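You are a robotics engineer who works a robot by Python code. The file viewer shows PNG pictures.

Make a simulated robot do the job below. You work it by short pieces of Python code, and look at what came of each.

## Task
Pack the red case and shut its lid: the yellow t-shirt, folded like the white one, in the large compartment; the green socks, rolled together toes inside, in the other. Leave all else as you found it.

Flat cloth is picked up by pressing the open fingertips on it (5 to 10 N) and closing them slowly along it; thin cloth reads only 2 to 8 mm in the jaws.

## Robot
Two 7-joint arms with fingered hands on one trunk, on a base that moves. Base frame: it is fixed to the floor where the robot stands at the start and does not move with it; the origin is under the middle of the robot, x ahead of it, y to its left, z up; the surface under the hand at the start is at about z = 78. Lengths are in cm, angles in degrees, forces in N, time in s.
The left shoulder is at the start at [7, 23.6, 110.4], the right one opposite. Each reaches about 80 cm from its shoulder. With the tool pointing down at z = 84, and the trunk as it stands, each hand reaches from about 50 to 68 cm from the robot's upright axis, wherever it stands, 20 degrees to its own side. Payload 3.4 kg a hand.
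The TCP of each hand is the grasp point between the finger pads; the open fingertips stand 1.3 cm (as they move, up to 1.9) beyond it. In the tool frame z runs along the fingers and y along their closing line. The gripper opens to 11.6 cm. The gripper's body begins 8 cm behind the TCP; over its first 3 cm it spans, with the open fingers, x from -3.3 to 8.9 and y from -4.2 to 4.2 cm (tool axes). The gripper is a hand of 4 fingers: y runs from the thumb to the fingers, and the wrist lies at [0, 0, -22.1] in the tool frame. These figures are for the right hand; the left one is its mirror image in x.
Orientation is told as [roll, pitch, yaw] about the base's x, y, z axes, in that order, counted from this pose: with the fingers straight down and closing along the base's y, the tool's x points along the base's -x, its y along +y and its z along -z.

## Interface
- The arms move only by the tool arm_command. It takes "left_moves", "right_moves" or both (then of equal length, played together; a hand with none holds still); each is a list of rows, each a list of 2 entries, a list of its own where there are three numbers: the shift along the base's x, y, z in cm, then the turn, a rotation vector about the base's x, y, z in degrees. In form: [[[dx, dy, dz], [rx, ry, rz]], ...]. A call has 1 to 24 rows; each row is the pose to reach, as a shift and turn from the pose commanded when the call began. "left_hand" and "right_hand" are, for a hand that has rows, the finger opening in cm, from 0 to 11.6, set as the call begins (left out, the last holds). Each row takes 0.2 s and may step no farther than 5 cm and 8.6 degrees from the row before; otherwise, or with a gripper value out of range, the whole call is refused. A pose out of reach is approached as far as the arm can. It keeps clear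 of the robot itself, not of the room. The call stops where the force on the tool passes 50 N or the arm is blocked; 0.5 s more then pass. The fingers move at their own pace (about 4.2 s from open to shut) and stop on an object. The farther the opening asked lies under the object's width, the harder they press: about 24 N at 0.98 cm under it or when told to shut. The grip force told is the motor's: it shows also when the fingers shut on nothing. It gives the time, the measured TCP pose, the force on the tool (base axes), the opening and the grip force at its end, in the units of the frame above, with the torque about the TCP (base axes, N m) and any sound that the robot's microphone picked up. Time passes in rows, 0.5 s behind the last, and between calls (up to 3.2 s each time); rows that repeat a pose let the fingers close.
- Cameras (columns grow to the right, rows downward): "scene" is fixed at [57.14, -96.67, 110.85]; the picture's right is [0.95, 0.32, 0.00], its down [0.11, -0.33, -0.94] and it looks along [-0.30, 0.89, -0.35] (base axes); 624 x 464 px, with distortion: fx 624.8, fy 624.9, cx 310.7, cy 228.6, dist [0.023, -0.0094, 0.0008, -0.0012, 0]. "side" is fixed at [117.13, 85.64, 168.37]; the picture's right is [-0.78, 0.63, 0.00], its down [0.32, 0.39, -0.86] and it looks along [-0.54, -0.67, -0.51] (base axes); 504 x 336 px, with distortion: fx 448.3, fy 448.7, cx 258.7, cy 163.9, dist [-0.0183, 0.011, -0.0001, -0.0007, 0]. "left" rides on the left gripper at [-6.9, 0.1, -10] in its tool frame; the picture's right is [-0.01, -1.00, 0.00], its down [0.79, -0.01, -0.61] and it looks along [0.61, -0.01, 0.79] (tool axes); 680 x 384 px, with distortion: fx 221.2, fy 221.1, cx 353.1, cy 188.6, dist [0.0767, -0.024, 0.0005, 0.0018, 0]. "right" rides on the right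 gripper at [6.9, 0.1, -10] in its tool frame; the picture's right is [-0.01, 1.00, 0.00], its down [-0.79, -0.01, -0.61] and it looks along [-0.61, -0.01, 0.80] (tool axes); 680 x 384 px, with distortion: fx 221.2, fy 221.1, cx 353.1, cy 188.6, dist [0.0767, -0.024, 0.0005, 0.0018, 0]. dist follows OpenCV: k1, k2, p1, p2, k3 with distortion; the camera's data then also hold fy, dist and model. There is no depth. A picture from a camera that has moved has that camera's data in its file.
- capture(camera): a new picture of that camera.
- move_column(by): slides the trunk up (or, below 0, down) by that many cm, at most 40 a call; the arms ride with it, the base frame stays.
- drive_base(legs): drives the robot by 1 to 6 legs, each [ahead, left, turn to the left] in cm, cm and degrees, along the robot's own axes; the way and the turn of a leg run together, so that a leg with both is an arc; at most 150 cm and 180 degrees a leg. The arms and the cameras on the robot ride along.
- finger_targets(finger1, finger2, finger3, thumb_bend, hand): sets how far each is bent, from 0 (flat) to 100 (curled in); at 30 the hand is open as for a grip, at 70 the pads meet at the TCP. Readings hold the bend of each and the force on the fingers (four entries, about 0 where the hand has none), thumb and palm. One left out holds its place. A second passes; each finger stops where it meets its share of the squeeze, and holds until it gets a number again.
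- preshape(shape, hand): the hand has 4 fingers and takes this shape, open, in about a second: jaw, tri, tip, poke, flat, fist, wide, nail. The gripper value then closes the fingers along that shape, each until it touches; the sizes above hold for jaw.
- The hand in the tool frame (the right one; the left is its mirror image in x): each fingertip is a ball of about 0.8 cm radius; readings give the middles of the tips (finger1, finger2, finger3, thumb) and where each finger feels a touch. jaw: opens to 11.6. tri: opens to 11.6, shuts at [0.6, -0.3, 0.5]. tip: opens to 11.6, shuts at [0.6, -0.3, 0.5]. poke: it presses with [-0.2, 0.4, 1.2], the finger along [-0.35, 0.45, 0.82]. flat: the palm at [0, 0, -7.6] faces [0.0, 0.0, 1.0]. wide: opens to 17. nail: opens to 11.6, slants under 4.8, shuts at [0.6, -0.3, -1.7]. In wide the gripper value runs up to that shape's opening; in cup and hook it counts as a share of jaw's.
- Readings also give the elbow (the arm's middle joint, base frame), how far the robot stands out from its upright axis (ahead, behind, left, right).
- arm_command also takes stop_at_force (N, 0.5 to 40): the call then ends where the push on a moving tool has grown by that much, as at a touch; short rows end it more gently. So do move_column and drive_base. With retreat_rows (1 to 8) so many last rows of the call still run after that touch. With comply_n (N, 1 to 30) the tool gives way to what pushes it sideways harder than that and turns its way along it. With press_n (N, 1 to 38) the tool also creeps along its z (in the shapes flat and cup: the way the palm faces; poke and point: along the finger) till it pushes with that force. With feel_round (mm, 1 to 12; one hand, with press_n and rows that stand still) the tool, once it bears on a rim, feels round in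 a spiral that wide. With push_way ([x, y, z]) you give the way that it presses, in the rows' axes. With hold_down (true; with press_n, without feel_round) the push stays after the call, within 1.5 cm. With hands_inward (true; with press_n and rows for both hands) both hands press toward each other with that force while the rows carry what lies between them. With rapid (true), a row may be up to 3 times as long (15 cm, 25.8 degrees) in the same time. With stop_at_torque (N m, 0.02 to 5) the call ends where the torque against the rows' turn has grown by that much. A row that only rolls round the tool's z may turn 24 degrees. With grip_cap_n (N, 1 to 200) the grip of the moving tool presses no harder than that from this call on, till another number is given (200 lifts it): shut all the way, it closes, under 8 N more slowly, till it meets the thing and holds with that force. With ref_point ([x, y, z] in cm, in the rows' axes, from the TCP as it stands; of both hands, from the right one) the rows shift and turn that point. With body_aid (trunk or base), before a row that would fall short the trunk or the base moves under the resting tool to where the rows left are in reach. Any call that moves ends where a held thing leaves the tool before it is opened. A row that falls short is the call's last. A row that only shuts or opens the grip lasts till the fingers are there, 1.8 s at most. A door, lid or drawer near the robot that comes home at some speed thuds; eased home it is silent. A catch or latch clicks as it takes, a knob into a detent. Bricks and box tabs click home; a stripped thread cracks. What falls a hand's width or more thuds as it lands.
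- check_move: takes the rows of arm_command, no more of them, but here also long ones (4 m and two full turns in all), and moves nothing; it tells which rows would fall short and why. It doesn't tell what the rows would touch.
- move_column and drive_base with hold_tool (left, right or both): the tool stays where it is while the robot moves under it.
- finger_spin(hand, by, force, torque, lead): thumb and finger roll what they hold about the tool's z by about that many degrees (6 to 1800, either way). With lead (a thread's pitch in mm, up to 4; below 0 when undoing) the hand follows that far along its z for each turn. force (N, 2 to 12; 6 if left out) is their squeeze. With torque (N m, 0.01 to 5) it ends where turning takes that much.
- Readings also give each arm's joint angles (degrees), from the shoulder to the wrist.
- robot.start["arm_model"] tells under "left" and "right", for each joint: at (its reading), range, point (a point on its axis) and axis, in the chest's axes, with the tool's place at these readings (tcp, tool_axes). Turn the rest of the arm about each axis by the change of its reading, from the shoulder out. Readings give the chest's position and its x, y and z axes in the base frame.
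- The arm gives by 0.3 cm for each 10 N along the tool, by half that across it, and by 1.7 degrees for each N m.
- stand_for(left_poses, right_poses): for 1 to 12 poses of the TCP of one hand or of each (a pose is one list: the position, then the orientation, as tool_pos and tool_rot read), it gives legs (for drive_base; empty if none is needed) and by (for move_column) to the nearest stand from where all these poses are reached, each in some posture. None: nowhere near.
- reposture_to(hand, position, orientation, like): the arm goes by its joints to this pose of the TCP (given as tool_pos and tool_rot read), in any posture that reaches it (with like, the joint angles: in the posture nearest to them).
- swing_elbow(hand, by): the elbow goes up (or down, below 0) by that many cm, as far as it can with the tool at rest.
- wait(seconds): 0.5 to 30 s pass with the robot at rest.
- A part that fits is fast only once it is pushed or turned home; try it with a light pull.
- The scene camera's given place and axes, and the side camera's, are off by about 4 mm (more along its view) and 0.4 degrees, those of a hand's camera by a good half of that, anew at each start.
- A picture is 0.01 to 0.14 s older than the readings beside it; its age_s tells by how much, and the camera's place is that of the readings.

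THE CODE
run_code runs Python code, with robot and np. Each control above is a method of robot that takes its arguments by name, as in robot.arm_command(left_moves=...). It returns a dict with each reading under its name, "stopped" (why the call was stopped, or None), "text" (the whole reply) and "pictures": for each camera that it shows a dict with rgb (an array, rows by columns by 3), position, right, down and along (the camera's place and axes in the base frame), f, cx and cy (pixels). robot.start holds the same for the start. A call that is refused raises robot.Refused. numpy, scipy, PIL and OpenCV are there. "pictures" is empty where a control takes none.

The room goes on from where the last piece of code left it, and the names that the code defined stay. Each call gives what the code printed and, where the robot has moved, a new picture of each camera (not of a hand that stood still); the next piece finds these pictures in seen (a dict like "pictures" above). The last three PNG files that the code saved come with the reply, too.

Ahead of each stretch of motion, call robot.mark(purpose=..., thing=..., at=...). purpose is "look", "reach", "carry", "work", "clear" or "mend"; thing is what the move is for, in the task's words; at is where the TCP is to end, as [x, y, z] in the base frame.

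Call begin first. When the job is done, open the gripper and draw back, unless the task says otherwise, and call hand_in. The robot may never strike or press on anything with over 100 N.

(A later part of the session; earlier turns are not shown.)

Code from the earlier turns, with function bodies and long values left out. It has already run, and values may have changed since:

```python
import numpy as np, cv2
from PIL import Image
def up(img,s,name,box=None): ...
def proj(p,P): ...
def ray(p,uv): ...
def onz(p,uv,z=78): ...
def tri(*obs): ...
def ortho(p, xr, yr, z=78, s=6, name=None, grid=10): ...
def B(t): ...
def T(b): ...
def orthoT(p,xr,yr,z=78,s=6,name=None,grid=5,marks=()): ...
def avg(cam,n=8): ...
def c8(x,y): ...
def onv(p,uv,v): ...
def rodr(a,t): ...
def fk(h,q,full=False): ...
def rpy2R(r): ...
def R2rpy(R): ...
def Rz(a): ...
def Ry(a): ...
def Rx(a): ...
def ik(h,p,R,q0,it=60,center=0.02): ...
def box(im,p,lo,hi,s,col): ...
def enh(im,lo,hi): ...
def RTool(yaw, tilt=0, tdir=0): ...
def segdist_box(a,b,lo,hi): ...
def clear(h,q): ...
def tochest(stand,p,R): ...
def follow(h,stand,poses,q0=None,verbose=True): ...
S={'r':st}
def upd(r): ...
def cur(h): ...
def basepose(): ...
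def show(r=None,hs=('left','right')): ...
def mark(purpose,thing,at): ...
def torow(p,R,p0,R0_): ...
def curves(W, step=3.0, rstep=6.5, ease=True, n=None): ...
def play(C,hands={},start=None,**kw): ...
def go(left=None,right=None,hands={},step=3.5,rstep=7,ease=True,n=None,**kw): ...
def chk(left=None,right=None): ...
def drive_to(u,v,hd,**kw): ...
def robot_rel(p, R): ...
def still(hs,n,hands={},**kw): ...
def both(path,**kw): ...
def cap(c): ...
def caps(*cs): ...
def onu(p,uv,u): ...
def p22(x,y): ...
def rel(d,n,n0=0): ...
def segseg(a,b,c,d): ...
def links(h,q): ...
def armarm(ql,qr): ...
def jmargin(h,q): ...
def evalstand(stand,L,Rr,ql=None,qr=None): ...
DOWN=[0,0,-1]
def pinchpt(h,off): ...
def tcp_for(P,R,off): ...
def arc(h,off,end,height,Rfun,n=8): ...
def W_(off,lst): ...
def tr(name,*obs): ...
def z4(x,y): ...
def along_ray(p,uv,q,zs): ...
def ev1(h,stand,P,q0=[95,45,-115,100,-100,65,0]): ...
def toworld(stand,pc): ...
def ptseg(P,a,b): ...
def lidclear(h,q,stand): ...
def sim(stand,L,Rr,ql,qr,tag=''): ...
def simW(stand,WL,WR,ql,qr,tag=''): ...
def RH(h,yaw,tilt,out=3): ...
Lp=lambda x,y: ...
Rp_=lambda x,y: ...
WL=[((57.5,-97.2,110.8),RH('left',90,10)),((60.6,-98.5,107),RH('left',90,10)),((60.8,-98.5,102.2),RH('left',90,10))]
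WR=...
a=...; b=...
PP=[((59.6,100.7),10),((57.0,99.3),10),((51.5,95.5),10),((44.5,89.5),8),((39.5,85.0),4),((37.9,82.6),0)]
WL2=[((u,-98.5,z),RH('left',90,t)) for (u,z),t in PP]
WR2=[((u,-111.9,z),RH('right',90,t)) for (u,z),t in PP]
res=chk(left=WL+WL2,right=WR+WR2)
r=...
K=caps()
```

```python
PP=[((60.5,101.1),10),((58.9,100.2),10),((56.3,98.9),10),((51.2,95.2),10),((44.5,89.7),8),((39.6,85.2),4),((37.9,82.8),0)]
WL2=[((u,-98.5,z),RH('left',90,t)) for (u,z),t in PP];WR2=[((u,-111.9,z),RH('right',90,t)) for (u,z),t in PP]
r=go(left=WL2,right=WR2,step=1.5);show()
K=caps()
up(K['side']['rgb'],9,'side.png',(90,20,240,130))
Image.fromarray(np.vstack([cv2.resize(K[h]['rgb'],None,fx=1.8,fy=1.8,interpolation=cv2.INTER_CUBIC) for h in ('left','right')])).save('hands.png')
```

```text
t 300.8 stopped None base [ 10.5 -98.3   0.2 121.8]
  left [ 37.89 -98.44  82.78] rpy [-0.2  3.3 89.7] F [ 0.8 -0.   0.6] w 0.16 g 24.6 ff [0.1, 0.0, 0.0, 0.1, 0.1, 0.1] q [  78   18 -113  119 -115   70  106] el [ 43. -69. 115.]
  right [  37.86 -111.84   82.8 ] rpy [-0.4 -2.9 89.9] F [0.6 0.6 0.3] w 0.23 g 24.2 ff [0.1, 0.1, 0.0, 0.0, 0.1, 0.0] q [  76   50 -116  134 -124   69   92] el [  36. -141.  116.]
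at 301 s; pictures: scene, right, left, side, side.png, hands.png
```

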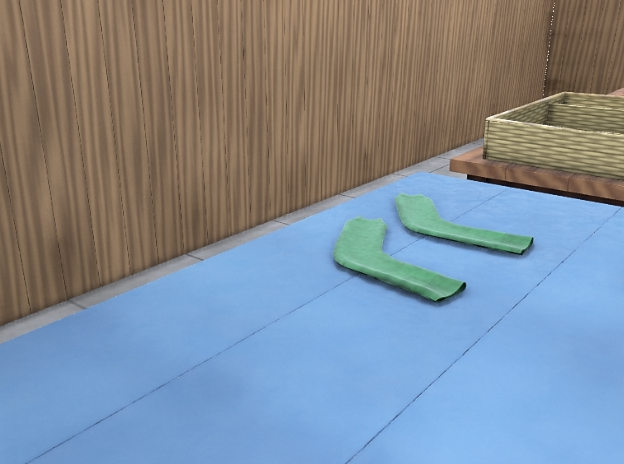

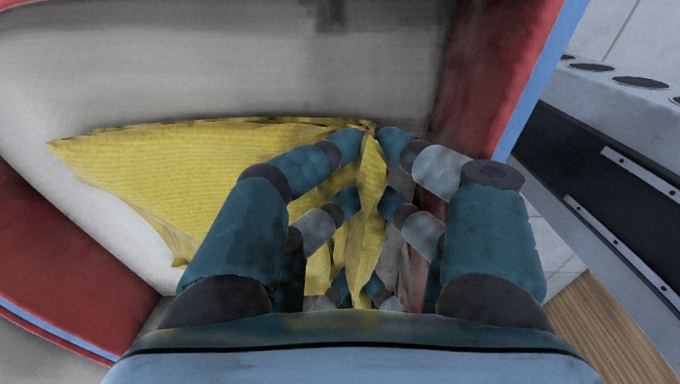

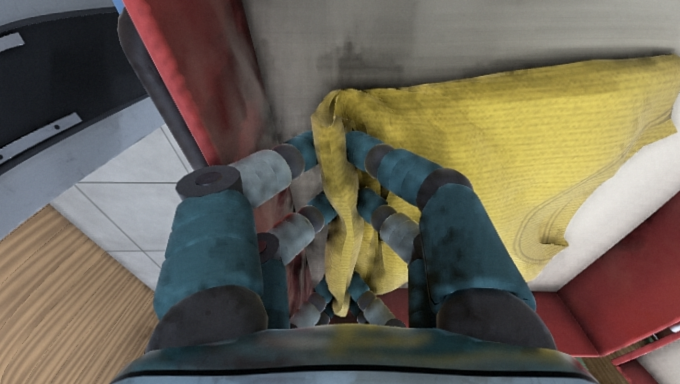

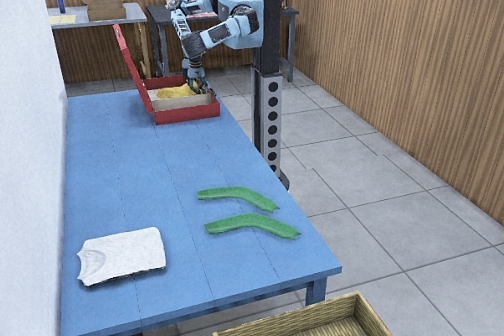

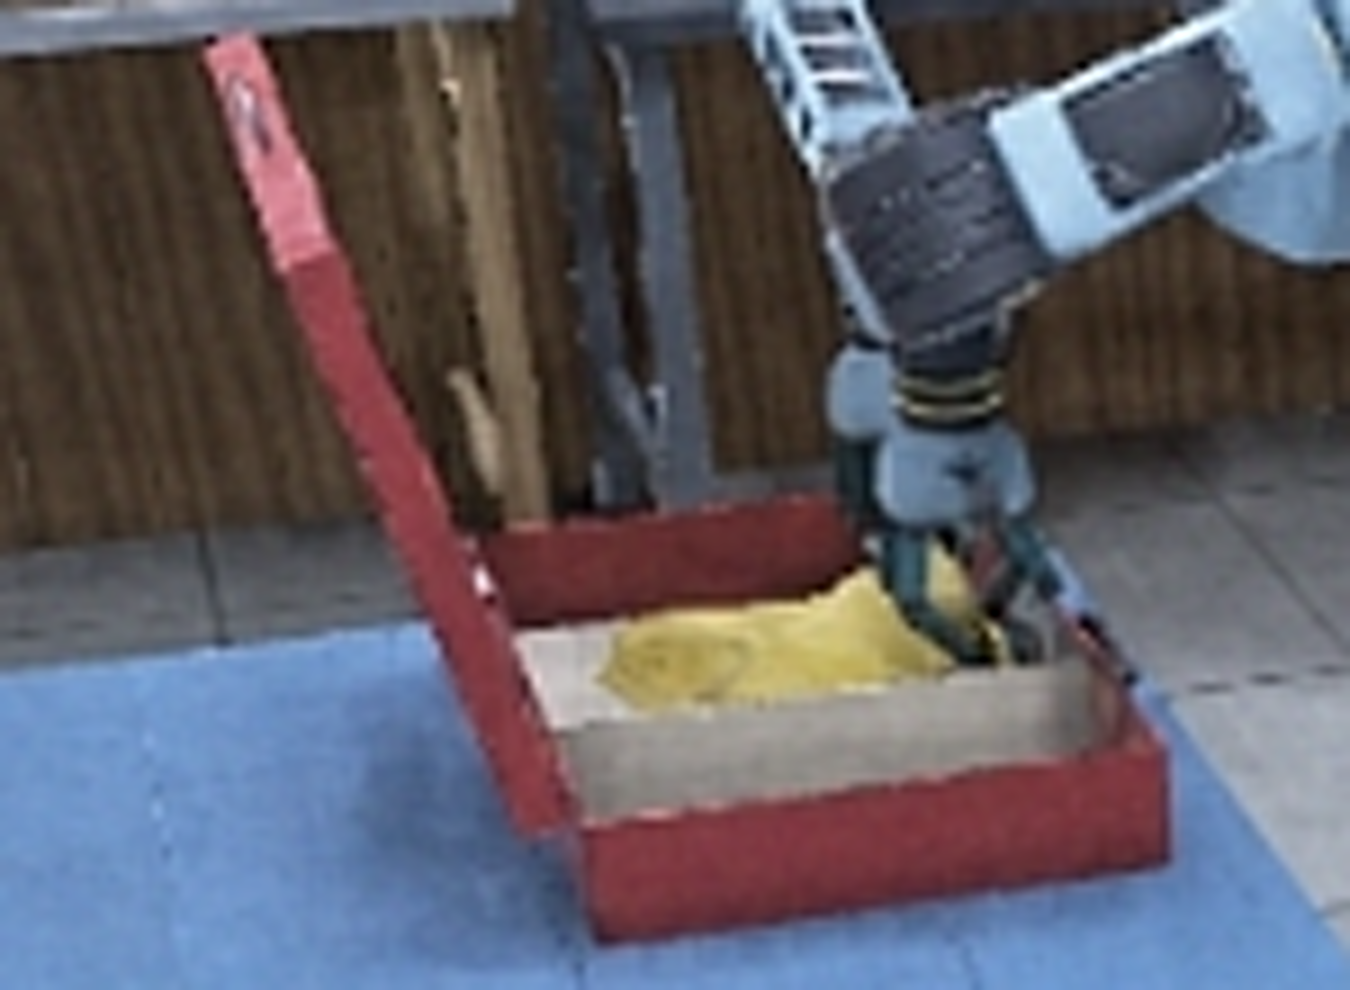

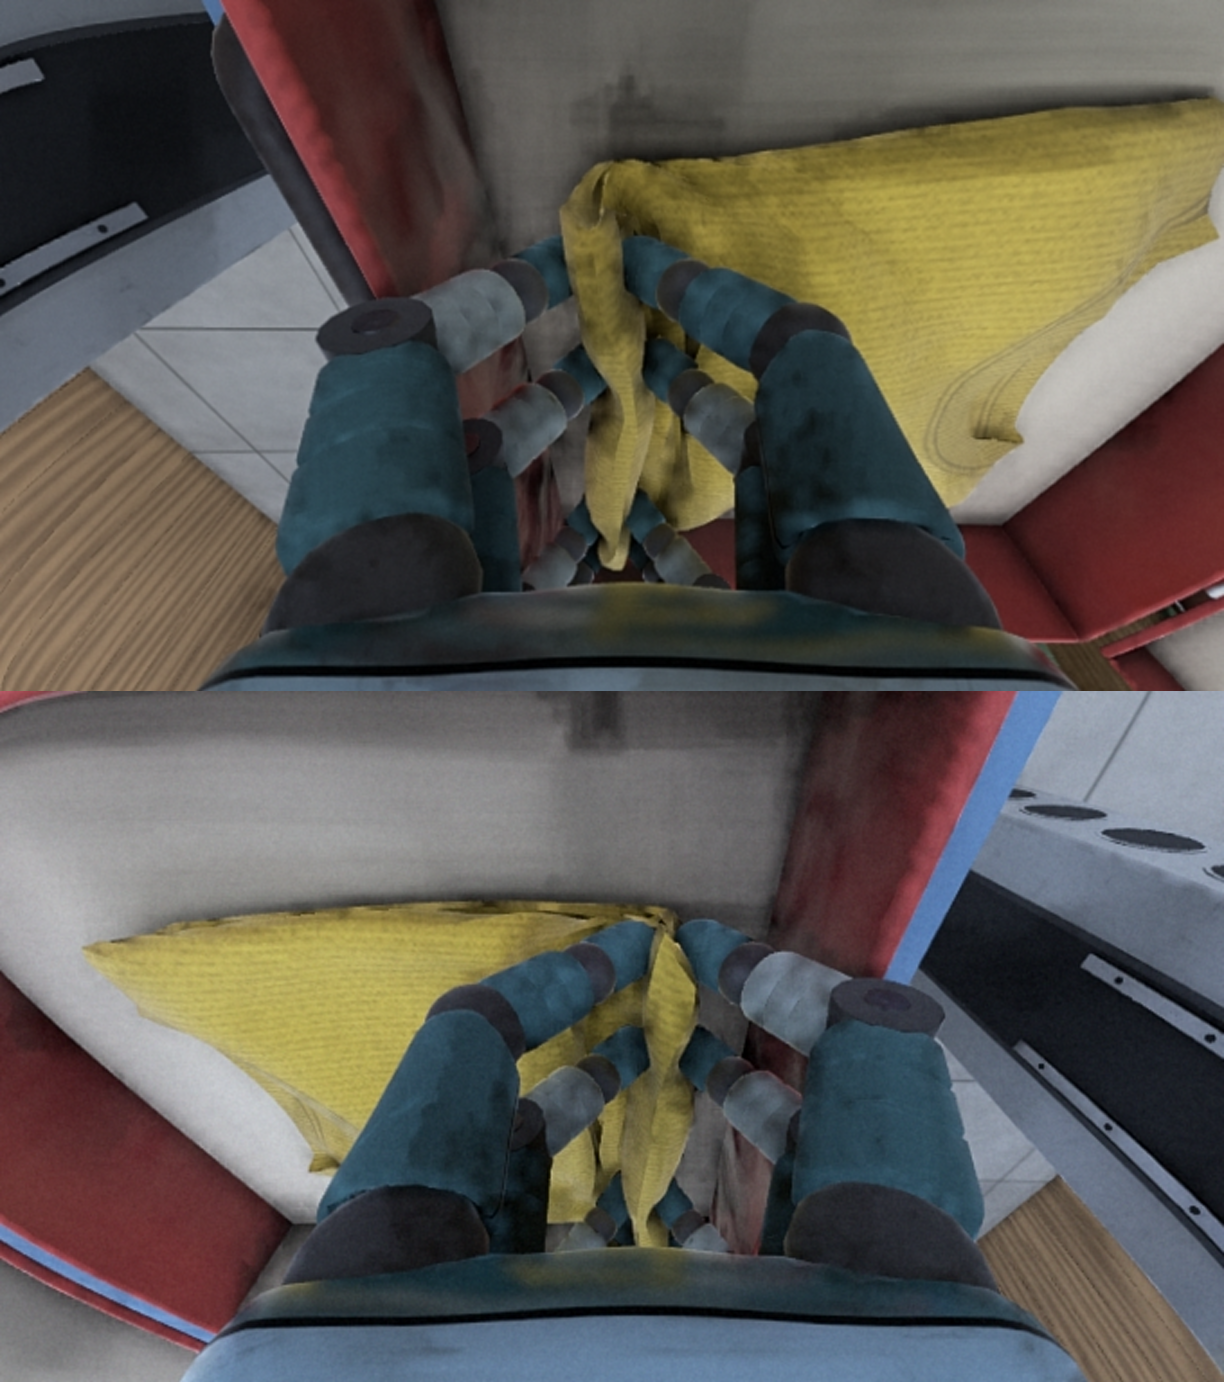

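```python
pl,Rl0=cur('left');pr,Rr0=cur('right')
mark('clear','yellow t-shirt',(44,-113,97))
C={}
for h,(p,R),v in (('left',(pl,Rl0),-96.5),('right',(pr,Rr0),-113)):
    pre=[(p+[0,0,0],R)]*3+[(p+[-0.2,0,0.5],R)]
    c=curves({h:[(p+[-0.2,0,0.5],R),(p+[-0.9,0,2.2],R),(p+[-1.2,0,5],R),(np.array([41,(p[1]+v)/2,93]),R),(np.array([46,v,98]),RH(h,90,0,0))]},2.5,7,n=10)[h]
    C[h]=pre+c
r=play(C,hands={'left':2.4,'right':2.4});show()
K=caps()
a=orthoT(K['left'],(30,66),(-122,-86),z=80.5,s=18,grid=2);b=orthoT(K['right'],(30,66),(-122,-86),z=80.5,s=18,grid=2)
Image.fromarray(np.hstack([a,b])).save('or.png')
Image.fromarray(np.vstack([cv2.resize(K[h]['rgb'],None,fx=1.8,fy=1.8,interpolation=cv2.INTER_CUBIC) for h in ('left','right')])).save('hands.png')
up(K['side']['rgb'],12,'side.png',(130,60,230,130))
```

```text
t 305.0 stopped None base [ 10.5 -98.3   0.2 121.7]
  left [ 46.   -96.5   97.93] rpy [ 0.4 -0.1 89.8] F [-0.1 -0.7 -0.9] w 2.44 g 0.1 ff [0.0, 0.0, 0.0, 0.1, 0.1, 0.1] q [ 92  24 -95 115 -90  86  90] el [ 43. -66. 122.]
  right [  46.02 -112.97   97.99] rpy [ 0.4 -0.2 90. ] F [ 0.2 -0.2  0.3] w 2.27 g 0.0 ff [0.0, 0.1, 0.1, 0.1, 0.0, 0.1] q [ 95  52 -98 129 -90  85  77] el [  37. -142.  123.]
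at 305 s; pictures: scene, right, left, side, or.png, hands.png, side.png
```

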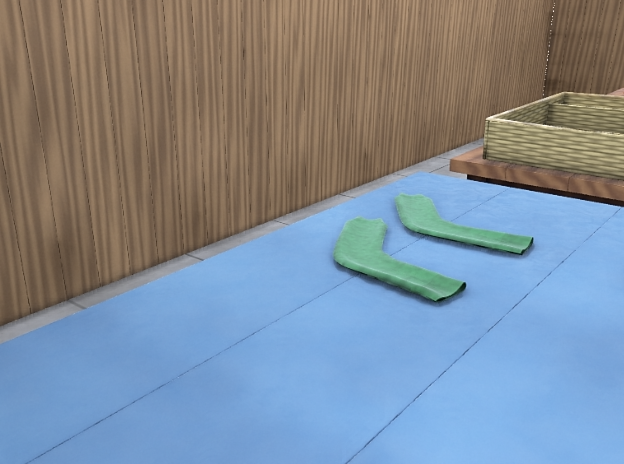

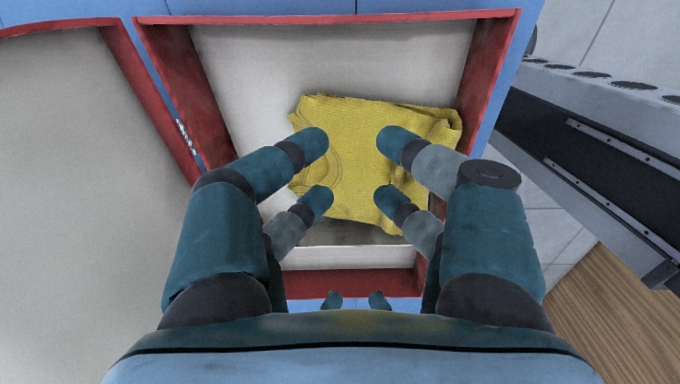

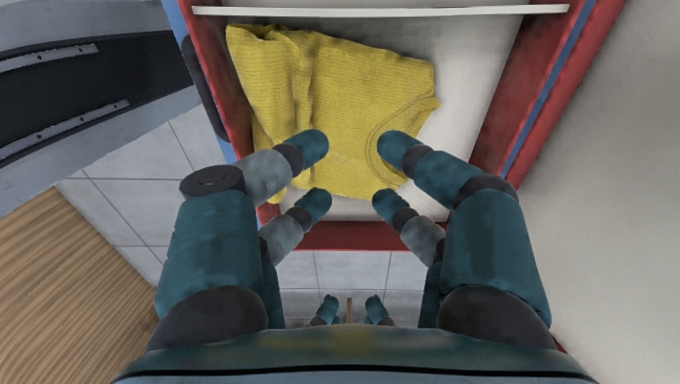

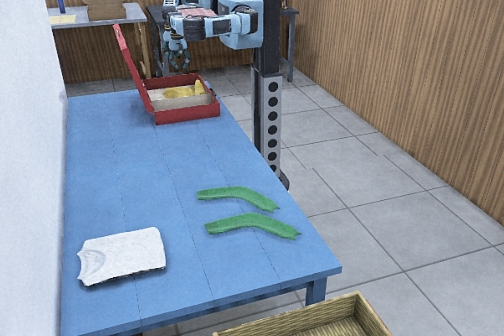

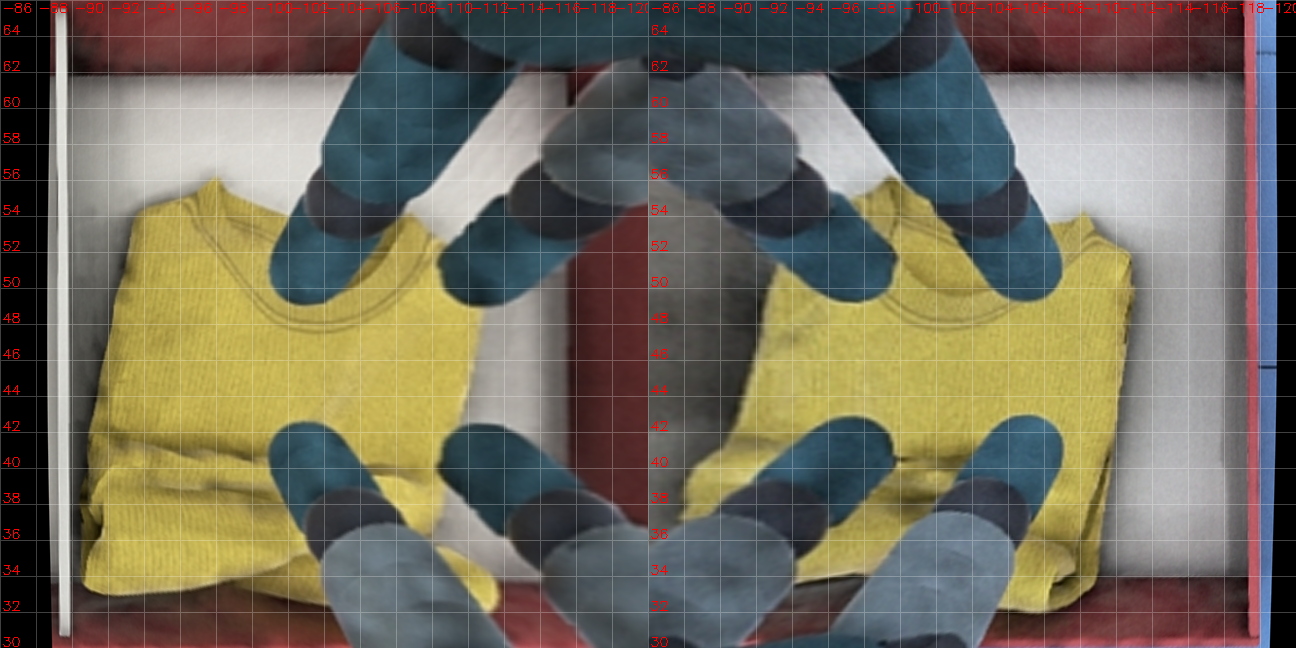

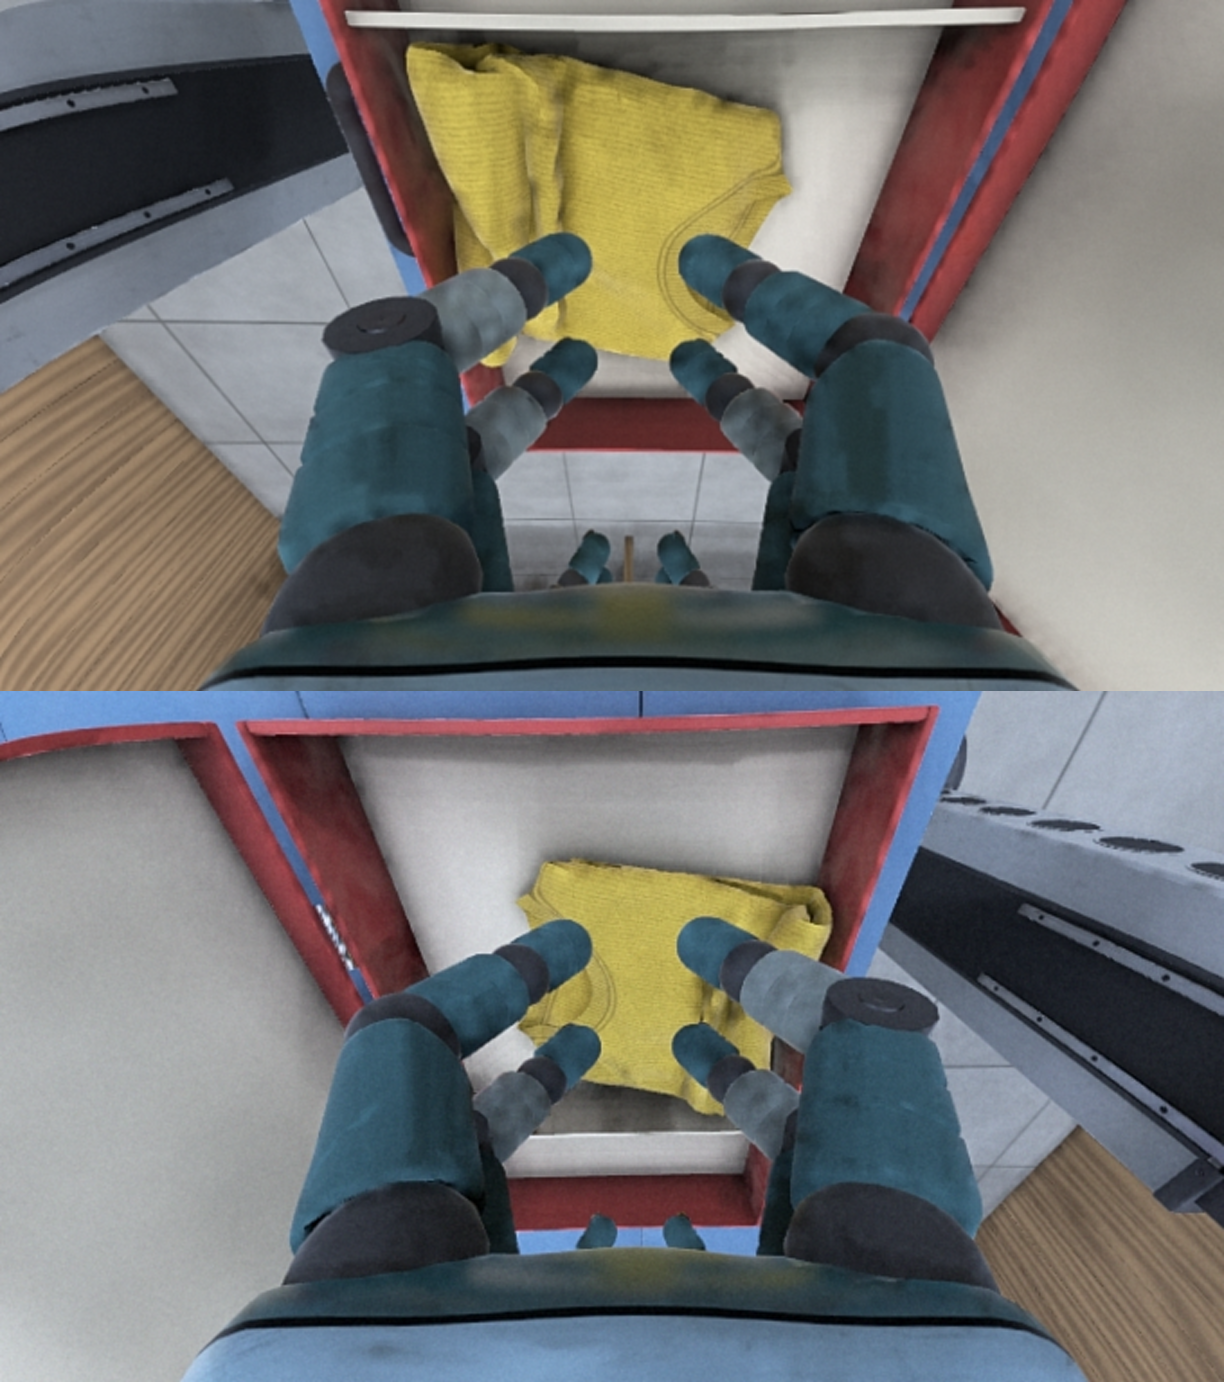

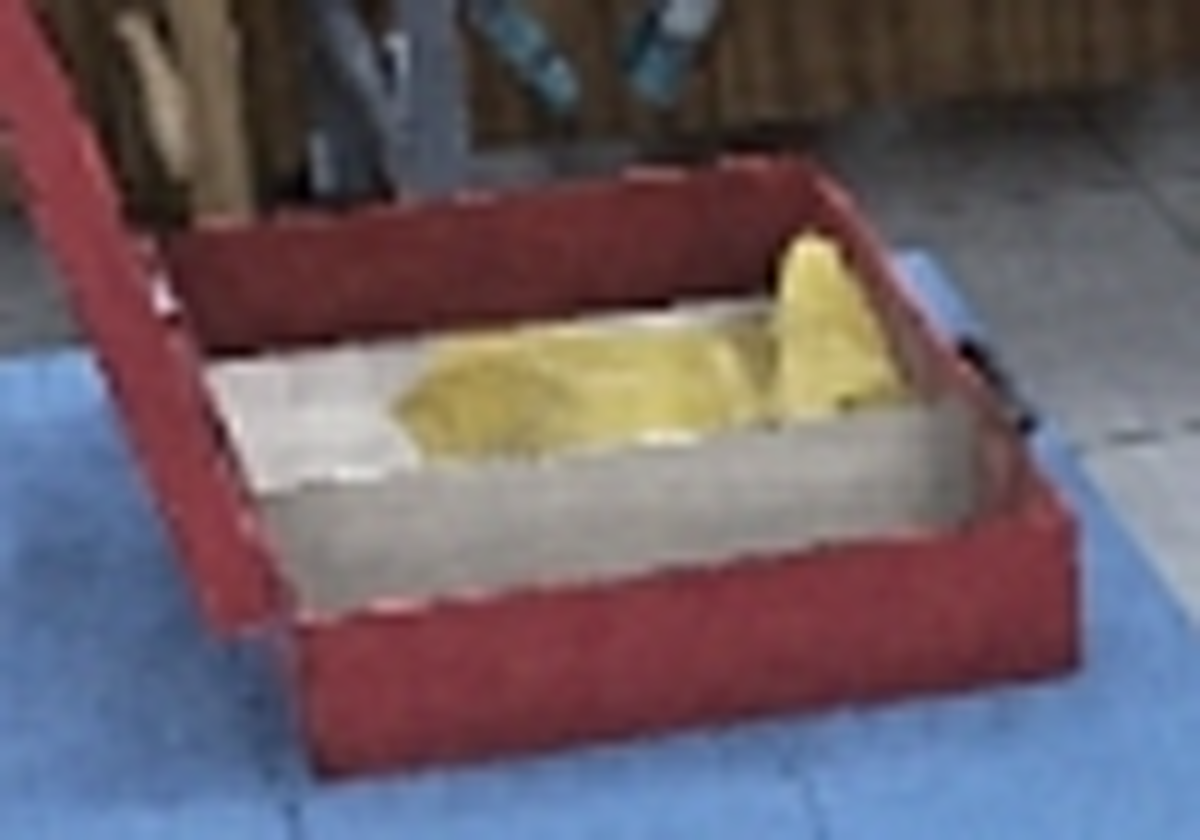

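```python
up(K['left']['rgb'],5,'l1.png',(200,10,460,230))
up(K['right']['rgb'],5,'r1.png',(260,70,490,260))
tr('fold right top',(K['left'],(276,202)),(K['side'],(197.9,79.6)))
tr('fold left corner',(K['left'],(229,27)),(K['right'],(398,234)))
tr('tip left',(K['left'],(440,105)),(K['right'],(288,188)))
print(T(K['left']['position']),T(K['right']['position']))
```

```text
fold right top [  35.5 -109.2   85.4] [0.12, 0.12]
fold left corner [ 37.  -90.8  83.7] [1.74, 1.74]
tip left [ 56.6 -98.3  79.3] [0.03, 0.03]
[ 45.99993913 -89.65403114 107.93      ] [  46.01919579 -119.99564167  107.99      ]
at 305 s; pictures: l1.png, r1.png
```

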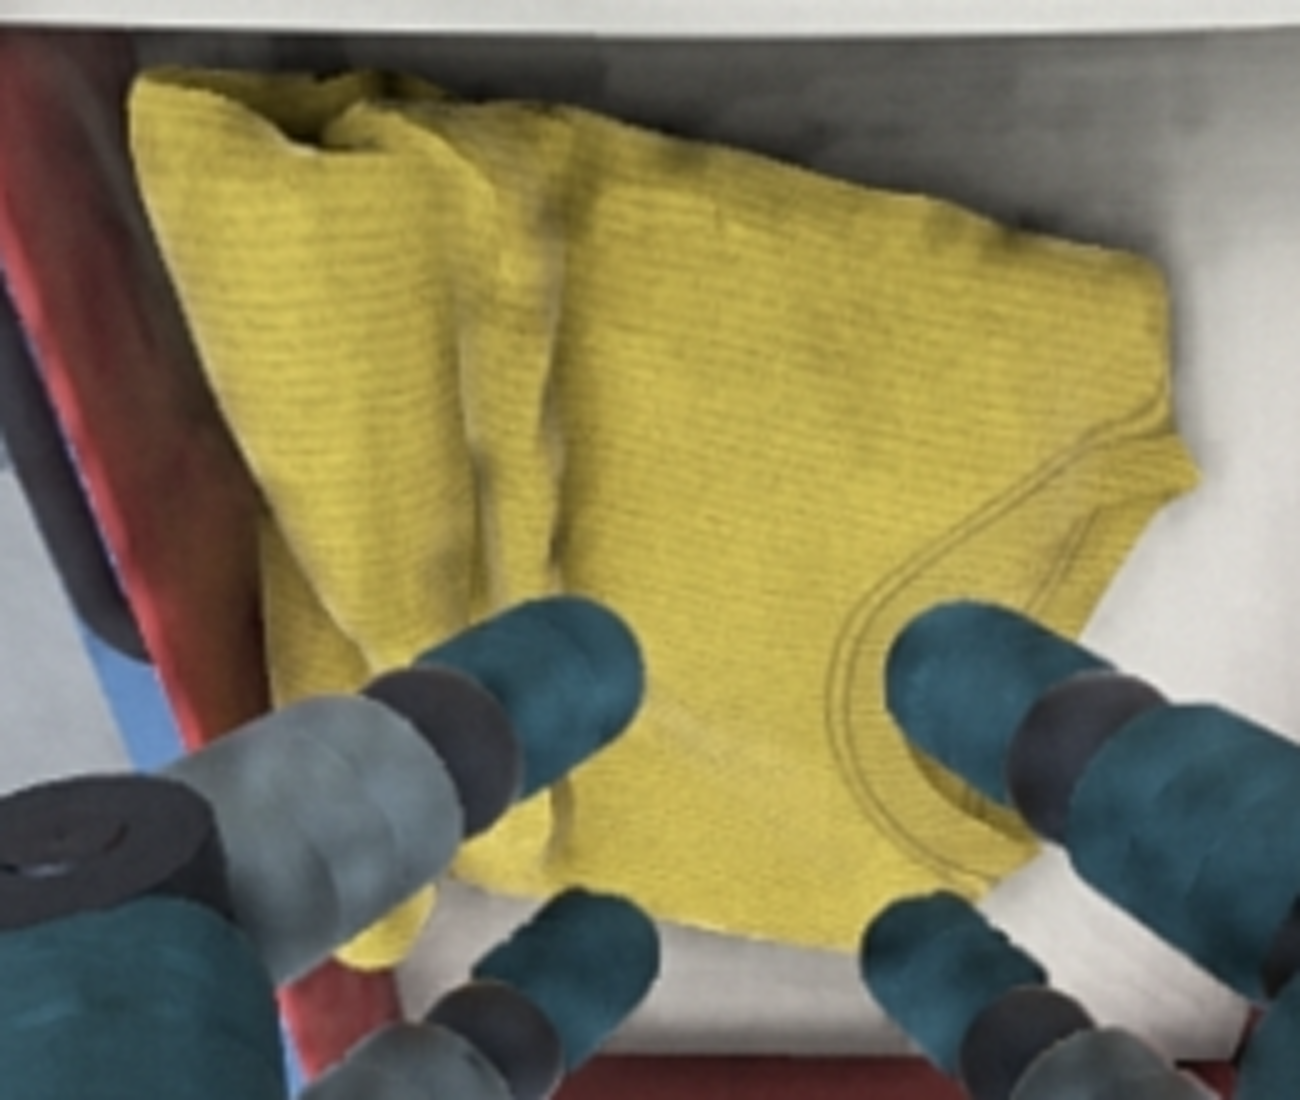

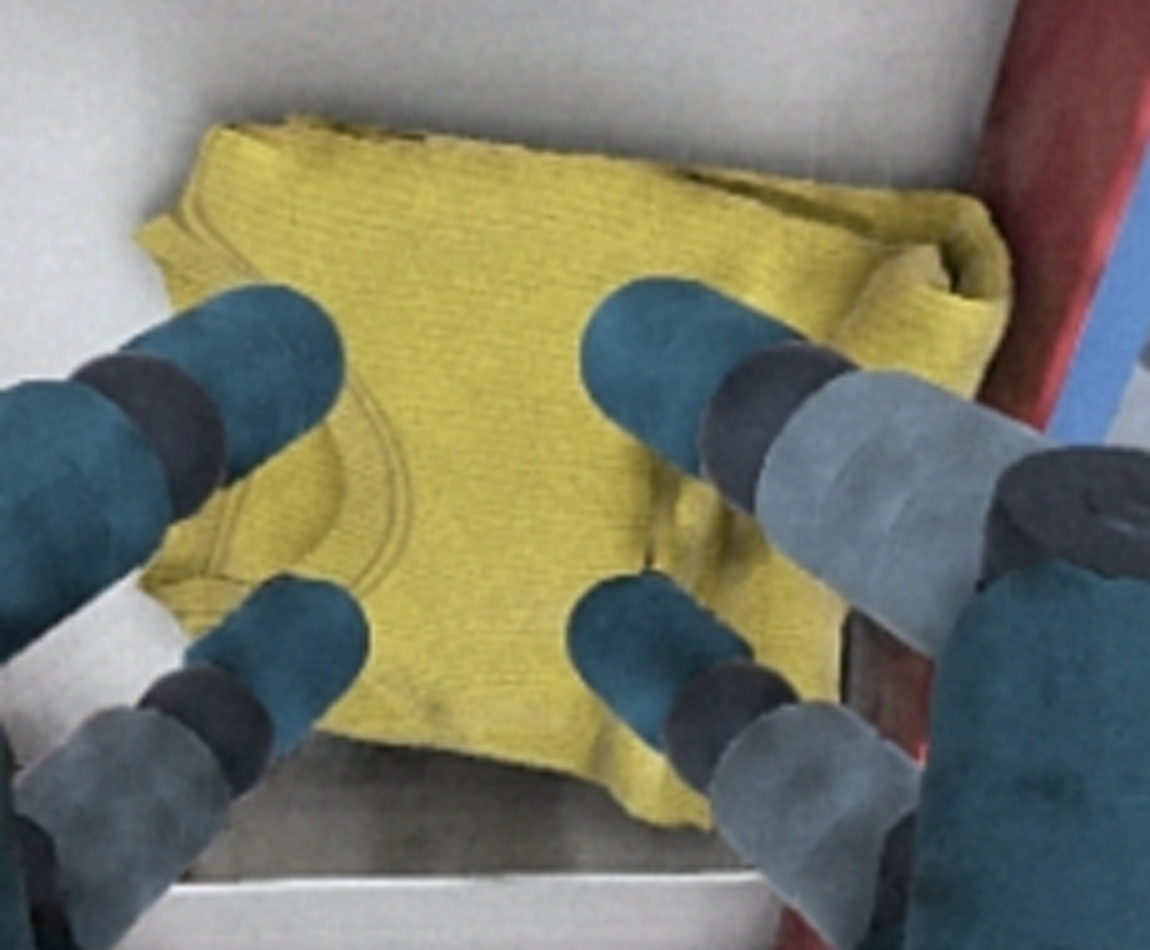

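```python
WL=[((49.5,-96.4,87),RH('left',86,0)),((50.4,-96.3,81.6),RH('left',83,0))]
WR=[((48.2,-110.4,87),RH('right',86,0)),((48.7,-109.8,81.6),RH('right',83,0))]
res=chk(left=WL,right=WR)
if 'every row' in res['text']:
    mark('mend','yellow t-shirt',(54.8,-111.6,80.5))
    r=go(left=WL,right=WR,step=3.0);show()
    a=rel((0,0,-0.5),2)
    r=upd(robot.arm_command(left_moves=a+[a[-1]]*6,right_moves=a+[a[-1]]*6,press_n=4,push_way=DOWN));show()
K=caps()
Image.fromarray(np.vstack([cv2.resize(K[h]['rgb'],None,fx=1.8,fy=1.8,interpolation=cv2.INTER_CUBIC) for h in ('left','right')])).save('hands.png')
```

```text
every row is in reach
left fingertips at the last pose, as now bent (base frame): [[14.2, -105.1, 81.1], [12.5, -108.5, 81.2], [16.1, -110.2, 81.3], [17.8, -106.9, 81.0]]
right fingertips at the last pose, as now bent (base frame): [[6.4, -120.6, 81.0], [8.1, -117.2, 81.2], [11.7, -119.0, 81.2], [10.0, -122.3, 81.0]]
t 307.2 stopped None base [ 10.5 -98.3   0.2 121.8]
  left [ 50.4  -96.29  81.62] rpy [-0.5  2.8 83.2] F [ 0.5 -0.   0.9] w 2.44 g 0.1 ff [0.0, 0.1, 0.0, 0.0, 0.0, 0.1] q [  77   21 -108   97 -105   67   74] el [ 43. -68. 115.]
  right [  48.71 -109.79   81.61] rpy [ 0.2 -2.9 83.2] F [0.1 0.1 0.5] w 2.27 g 0.0 ff [0.0, 0.0, 0.1, 0.1, 0.1, 0.0] q [  78   40 -110  111 -110   66   84] el [  39. -137.  116.]
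t 309.4 stopped None base [ 10.5 -98.3   0.2 121.8]
  left [ 50.39 -96.22  81.1 ] rpy [-0.5  2.8 83.2] F [-0.1 -0.   2.8] w 2.42 g 0.1 ff [0.0, 0.0, 0.0, 0.0, 0.0, 0.0] q [  77   20 -108   97 -106   66   74] el [ 43. -68. 115.]
  right [  48.64 -109.77   80.83] rpy [ 0.2 -3.  83.2] F [ 0.6 -0.1  2. ] w 2.52 g 0.1 ff [0.0, 0.0, 0.1, 0.1, 0.1, 0.1] q [  76   39 -110  110 -110   65   84] el [  39. -137.  116.]
at 309 s; pictures: scene, right, left, side, hands.png
```

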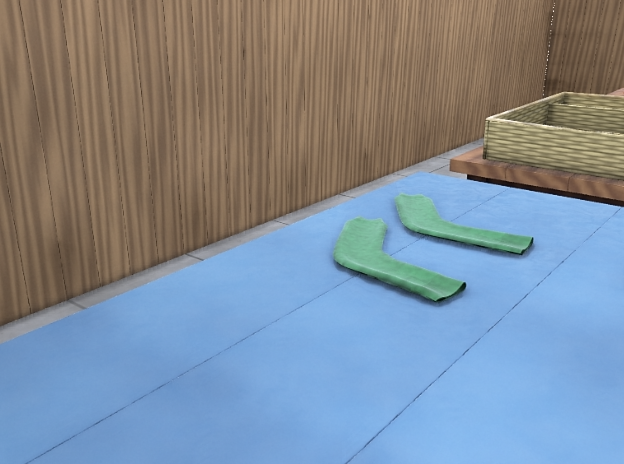

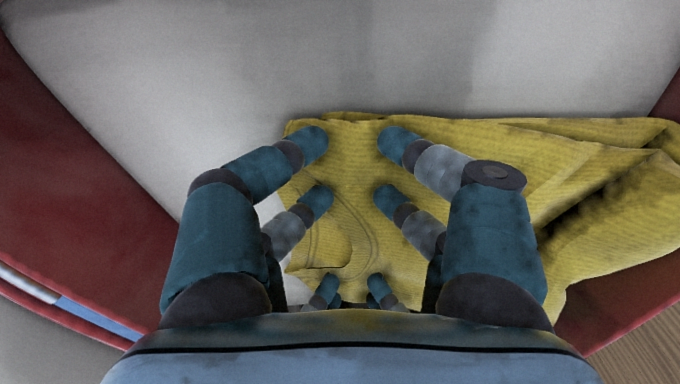

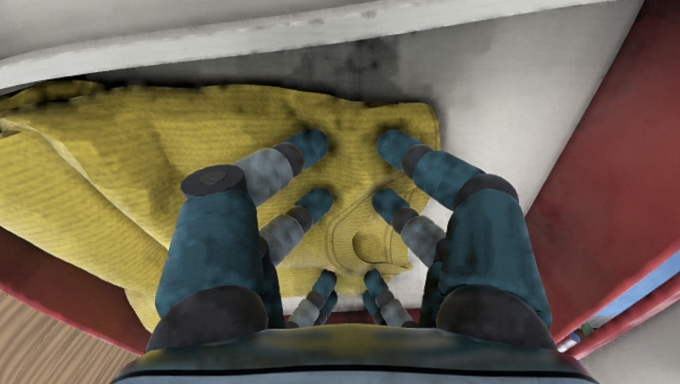

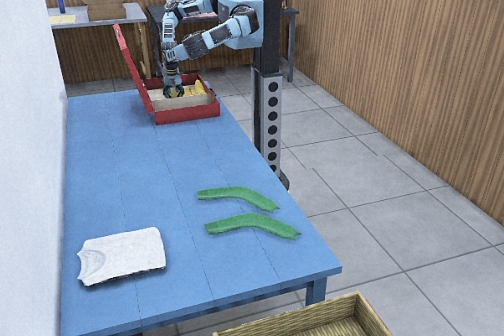

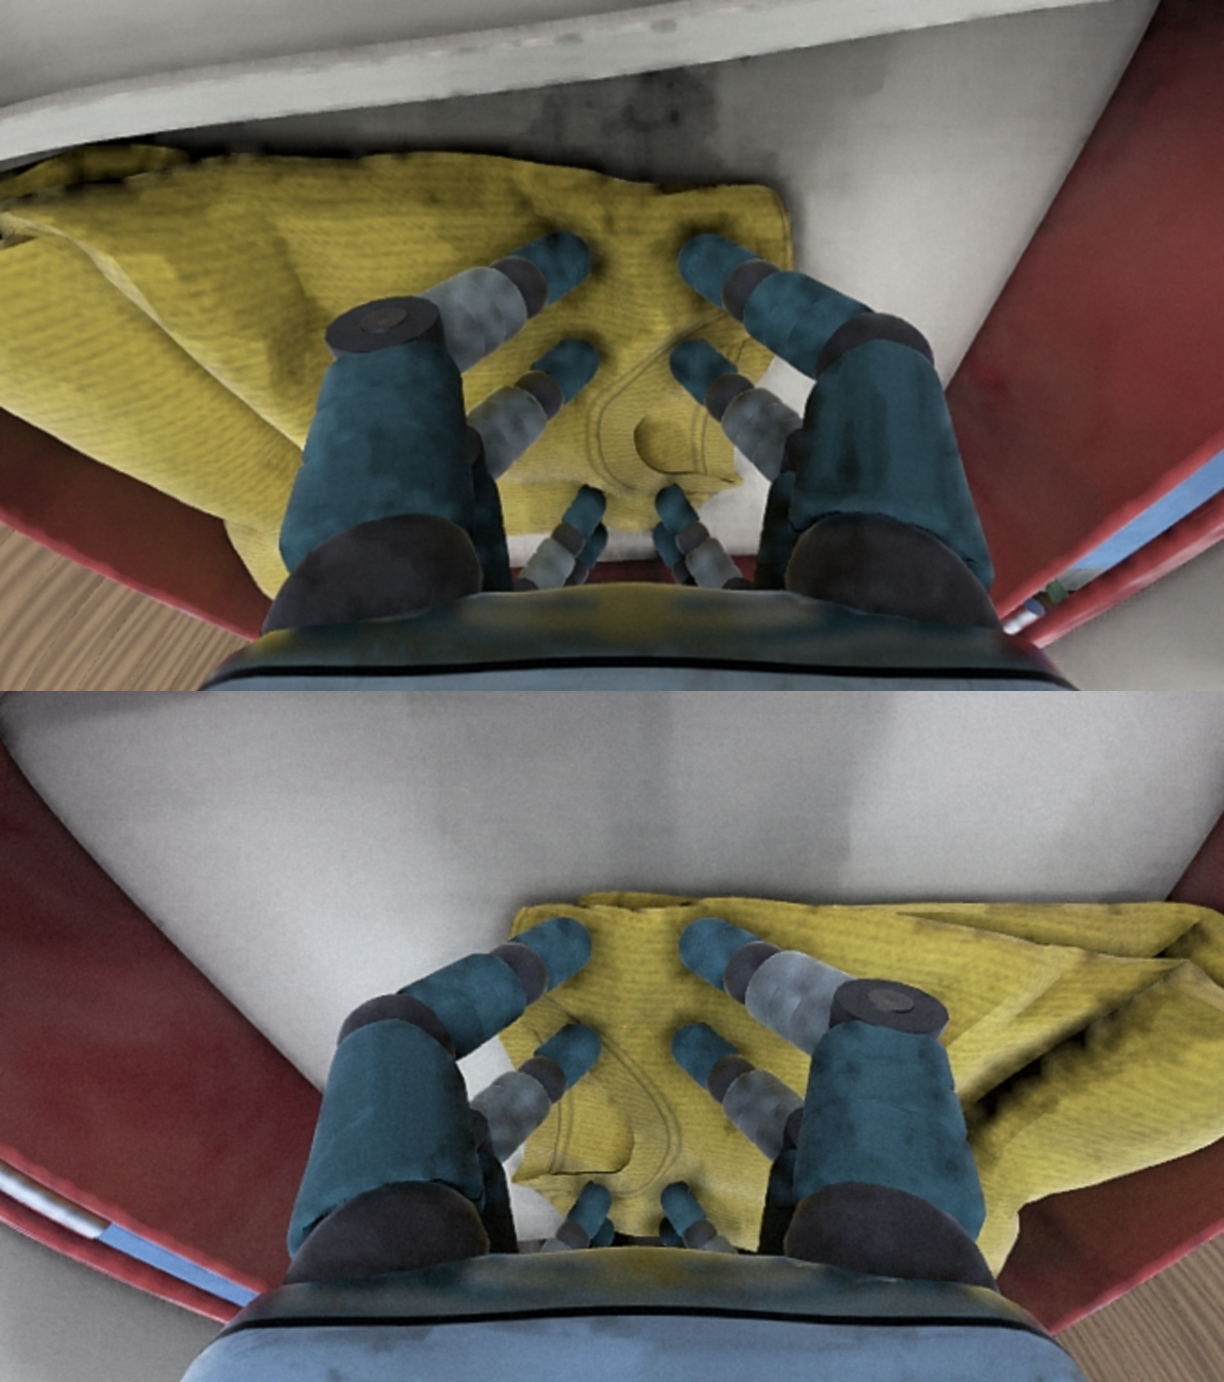

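```python
pl=cur('left')[0];pr=cur('right')[0]
r=go(left=[(pl+[4.7,-1.8,-0.15],RH('left',90,0))],right=[(pr+[6.4,-1.8,-0.15],RH('right',90,0))],step=0.9,press_n=4,push_way=DOWN);show()
K=caps()
Image.fromarray(np.vstack([cv2.resize(K[h]['rgb'],None,fx=1.8,fy=1.8,interpolation=cv2.INTER_CUBIC) for h in ('left','right')])).save('hands.png')
up(K['side']['rgb'],12,'side.png',(130,60,230,130))
```

```text
t 311.9 stopped None base [ 10.5 -98.3   0.2 121.8]
  left [ 54.99 -98.01  80.83] rpy [ 0.2  2.8 90.1] F [-1.8  0.8  3.8] w 2.38 g 0.2 ff [0.0, 0.0, 0.1, 0.1, 0.1, 0.1] q [  75   14 -105   82 -101   67   71] el [ 43. -71. 114.]
  right [  55.04 -111.57   80.57] rpy [ 0.3 -2.7 90. ] F [-1.9  0.8  3.5] w 2.29 g 0.1 ff [0.0, 0.0, 0.0, 0.1, 0.0, 0.0] q [  77   36 -107   95 -102   64   63] el [  40. -136.  116.]
at 312 s; pictures: scene, right, left, side, hands.png, side.png
```

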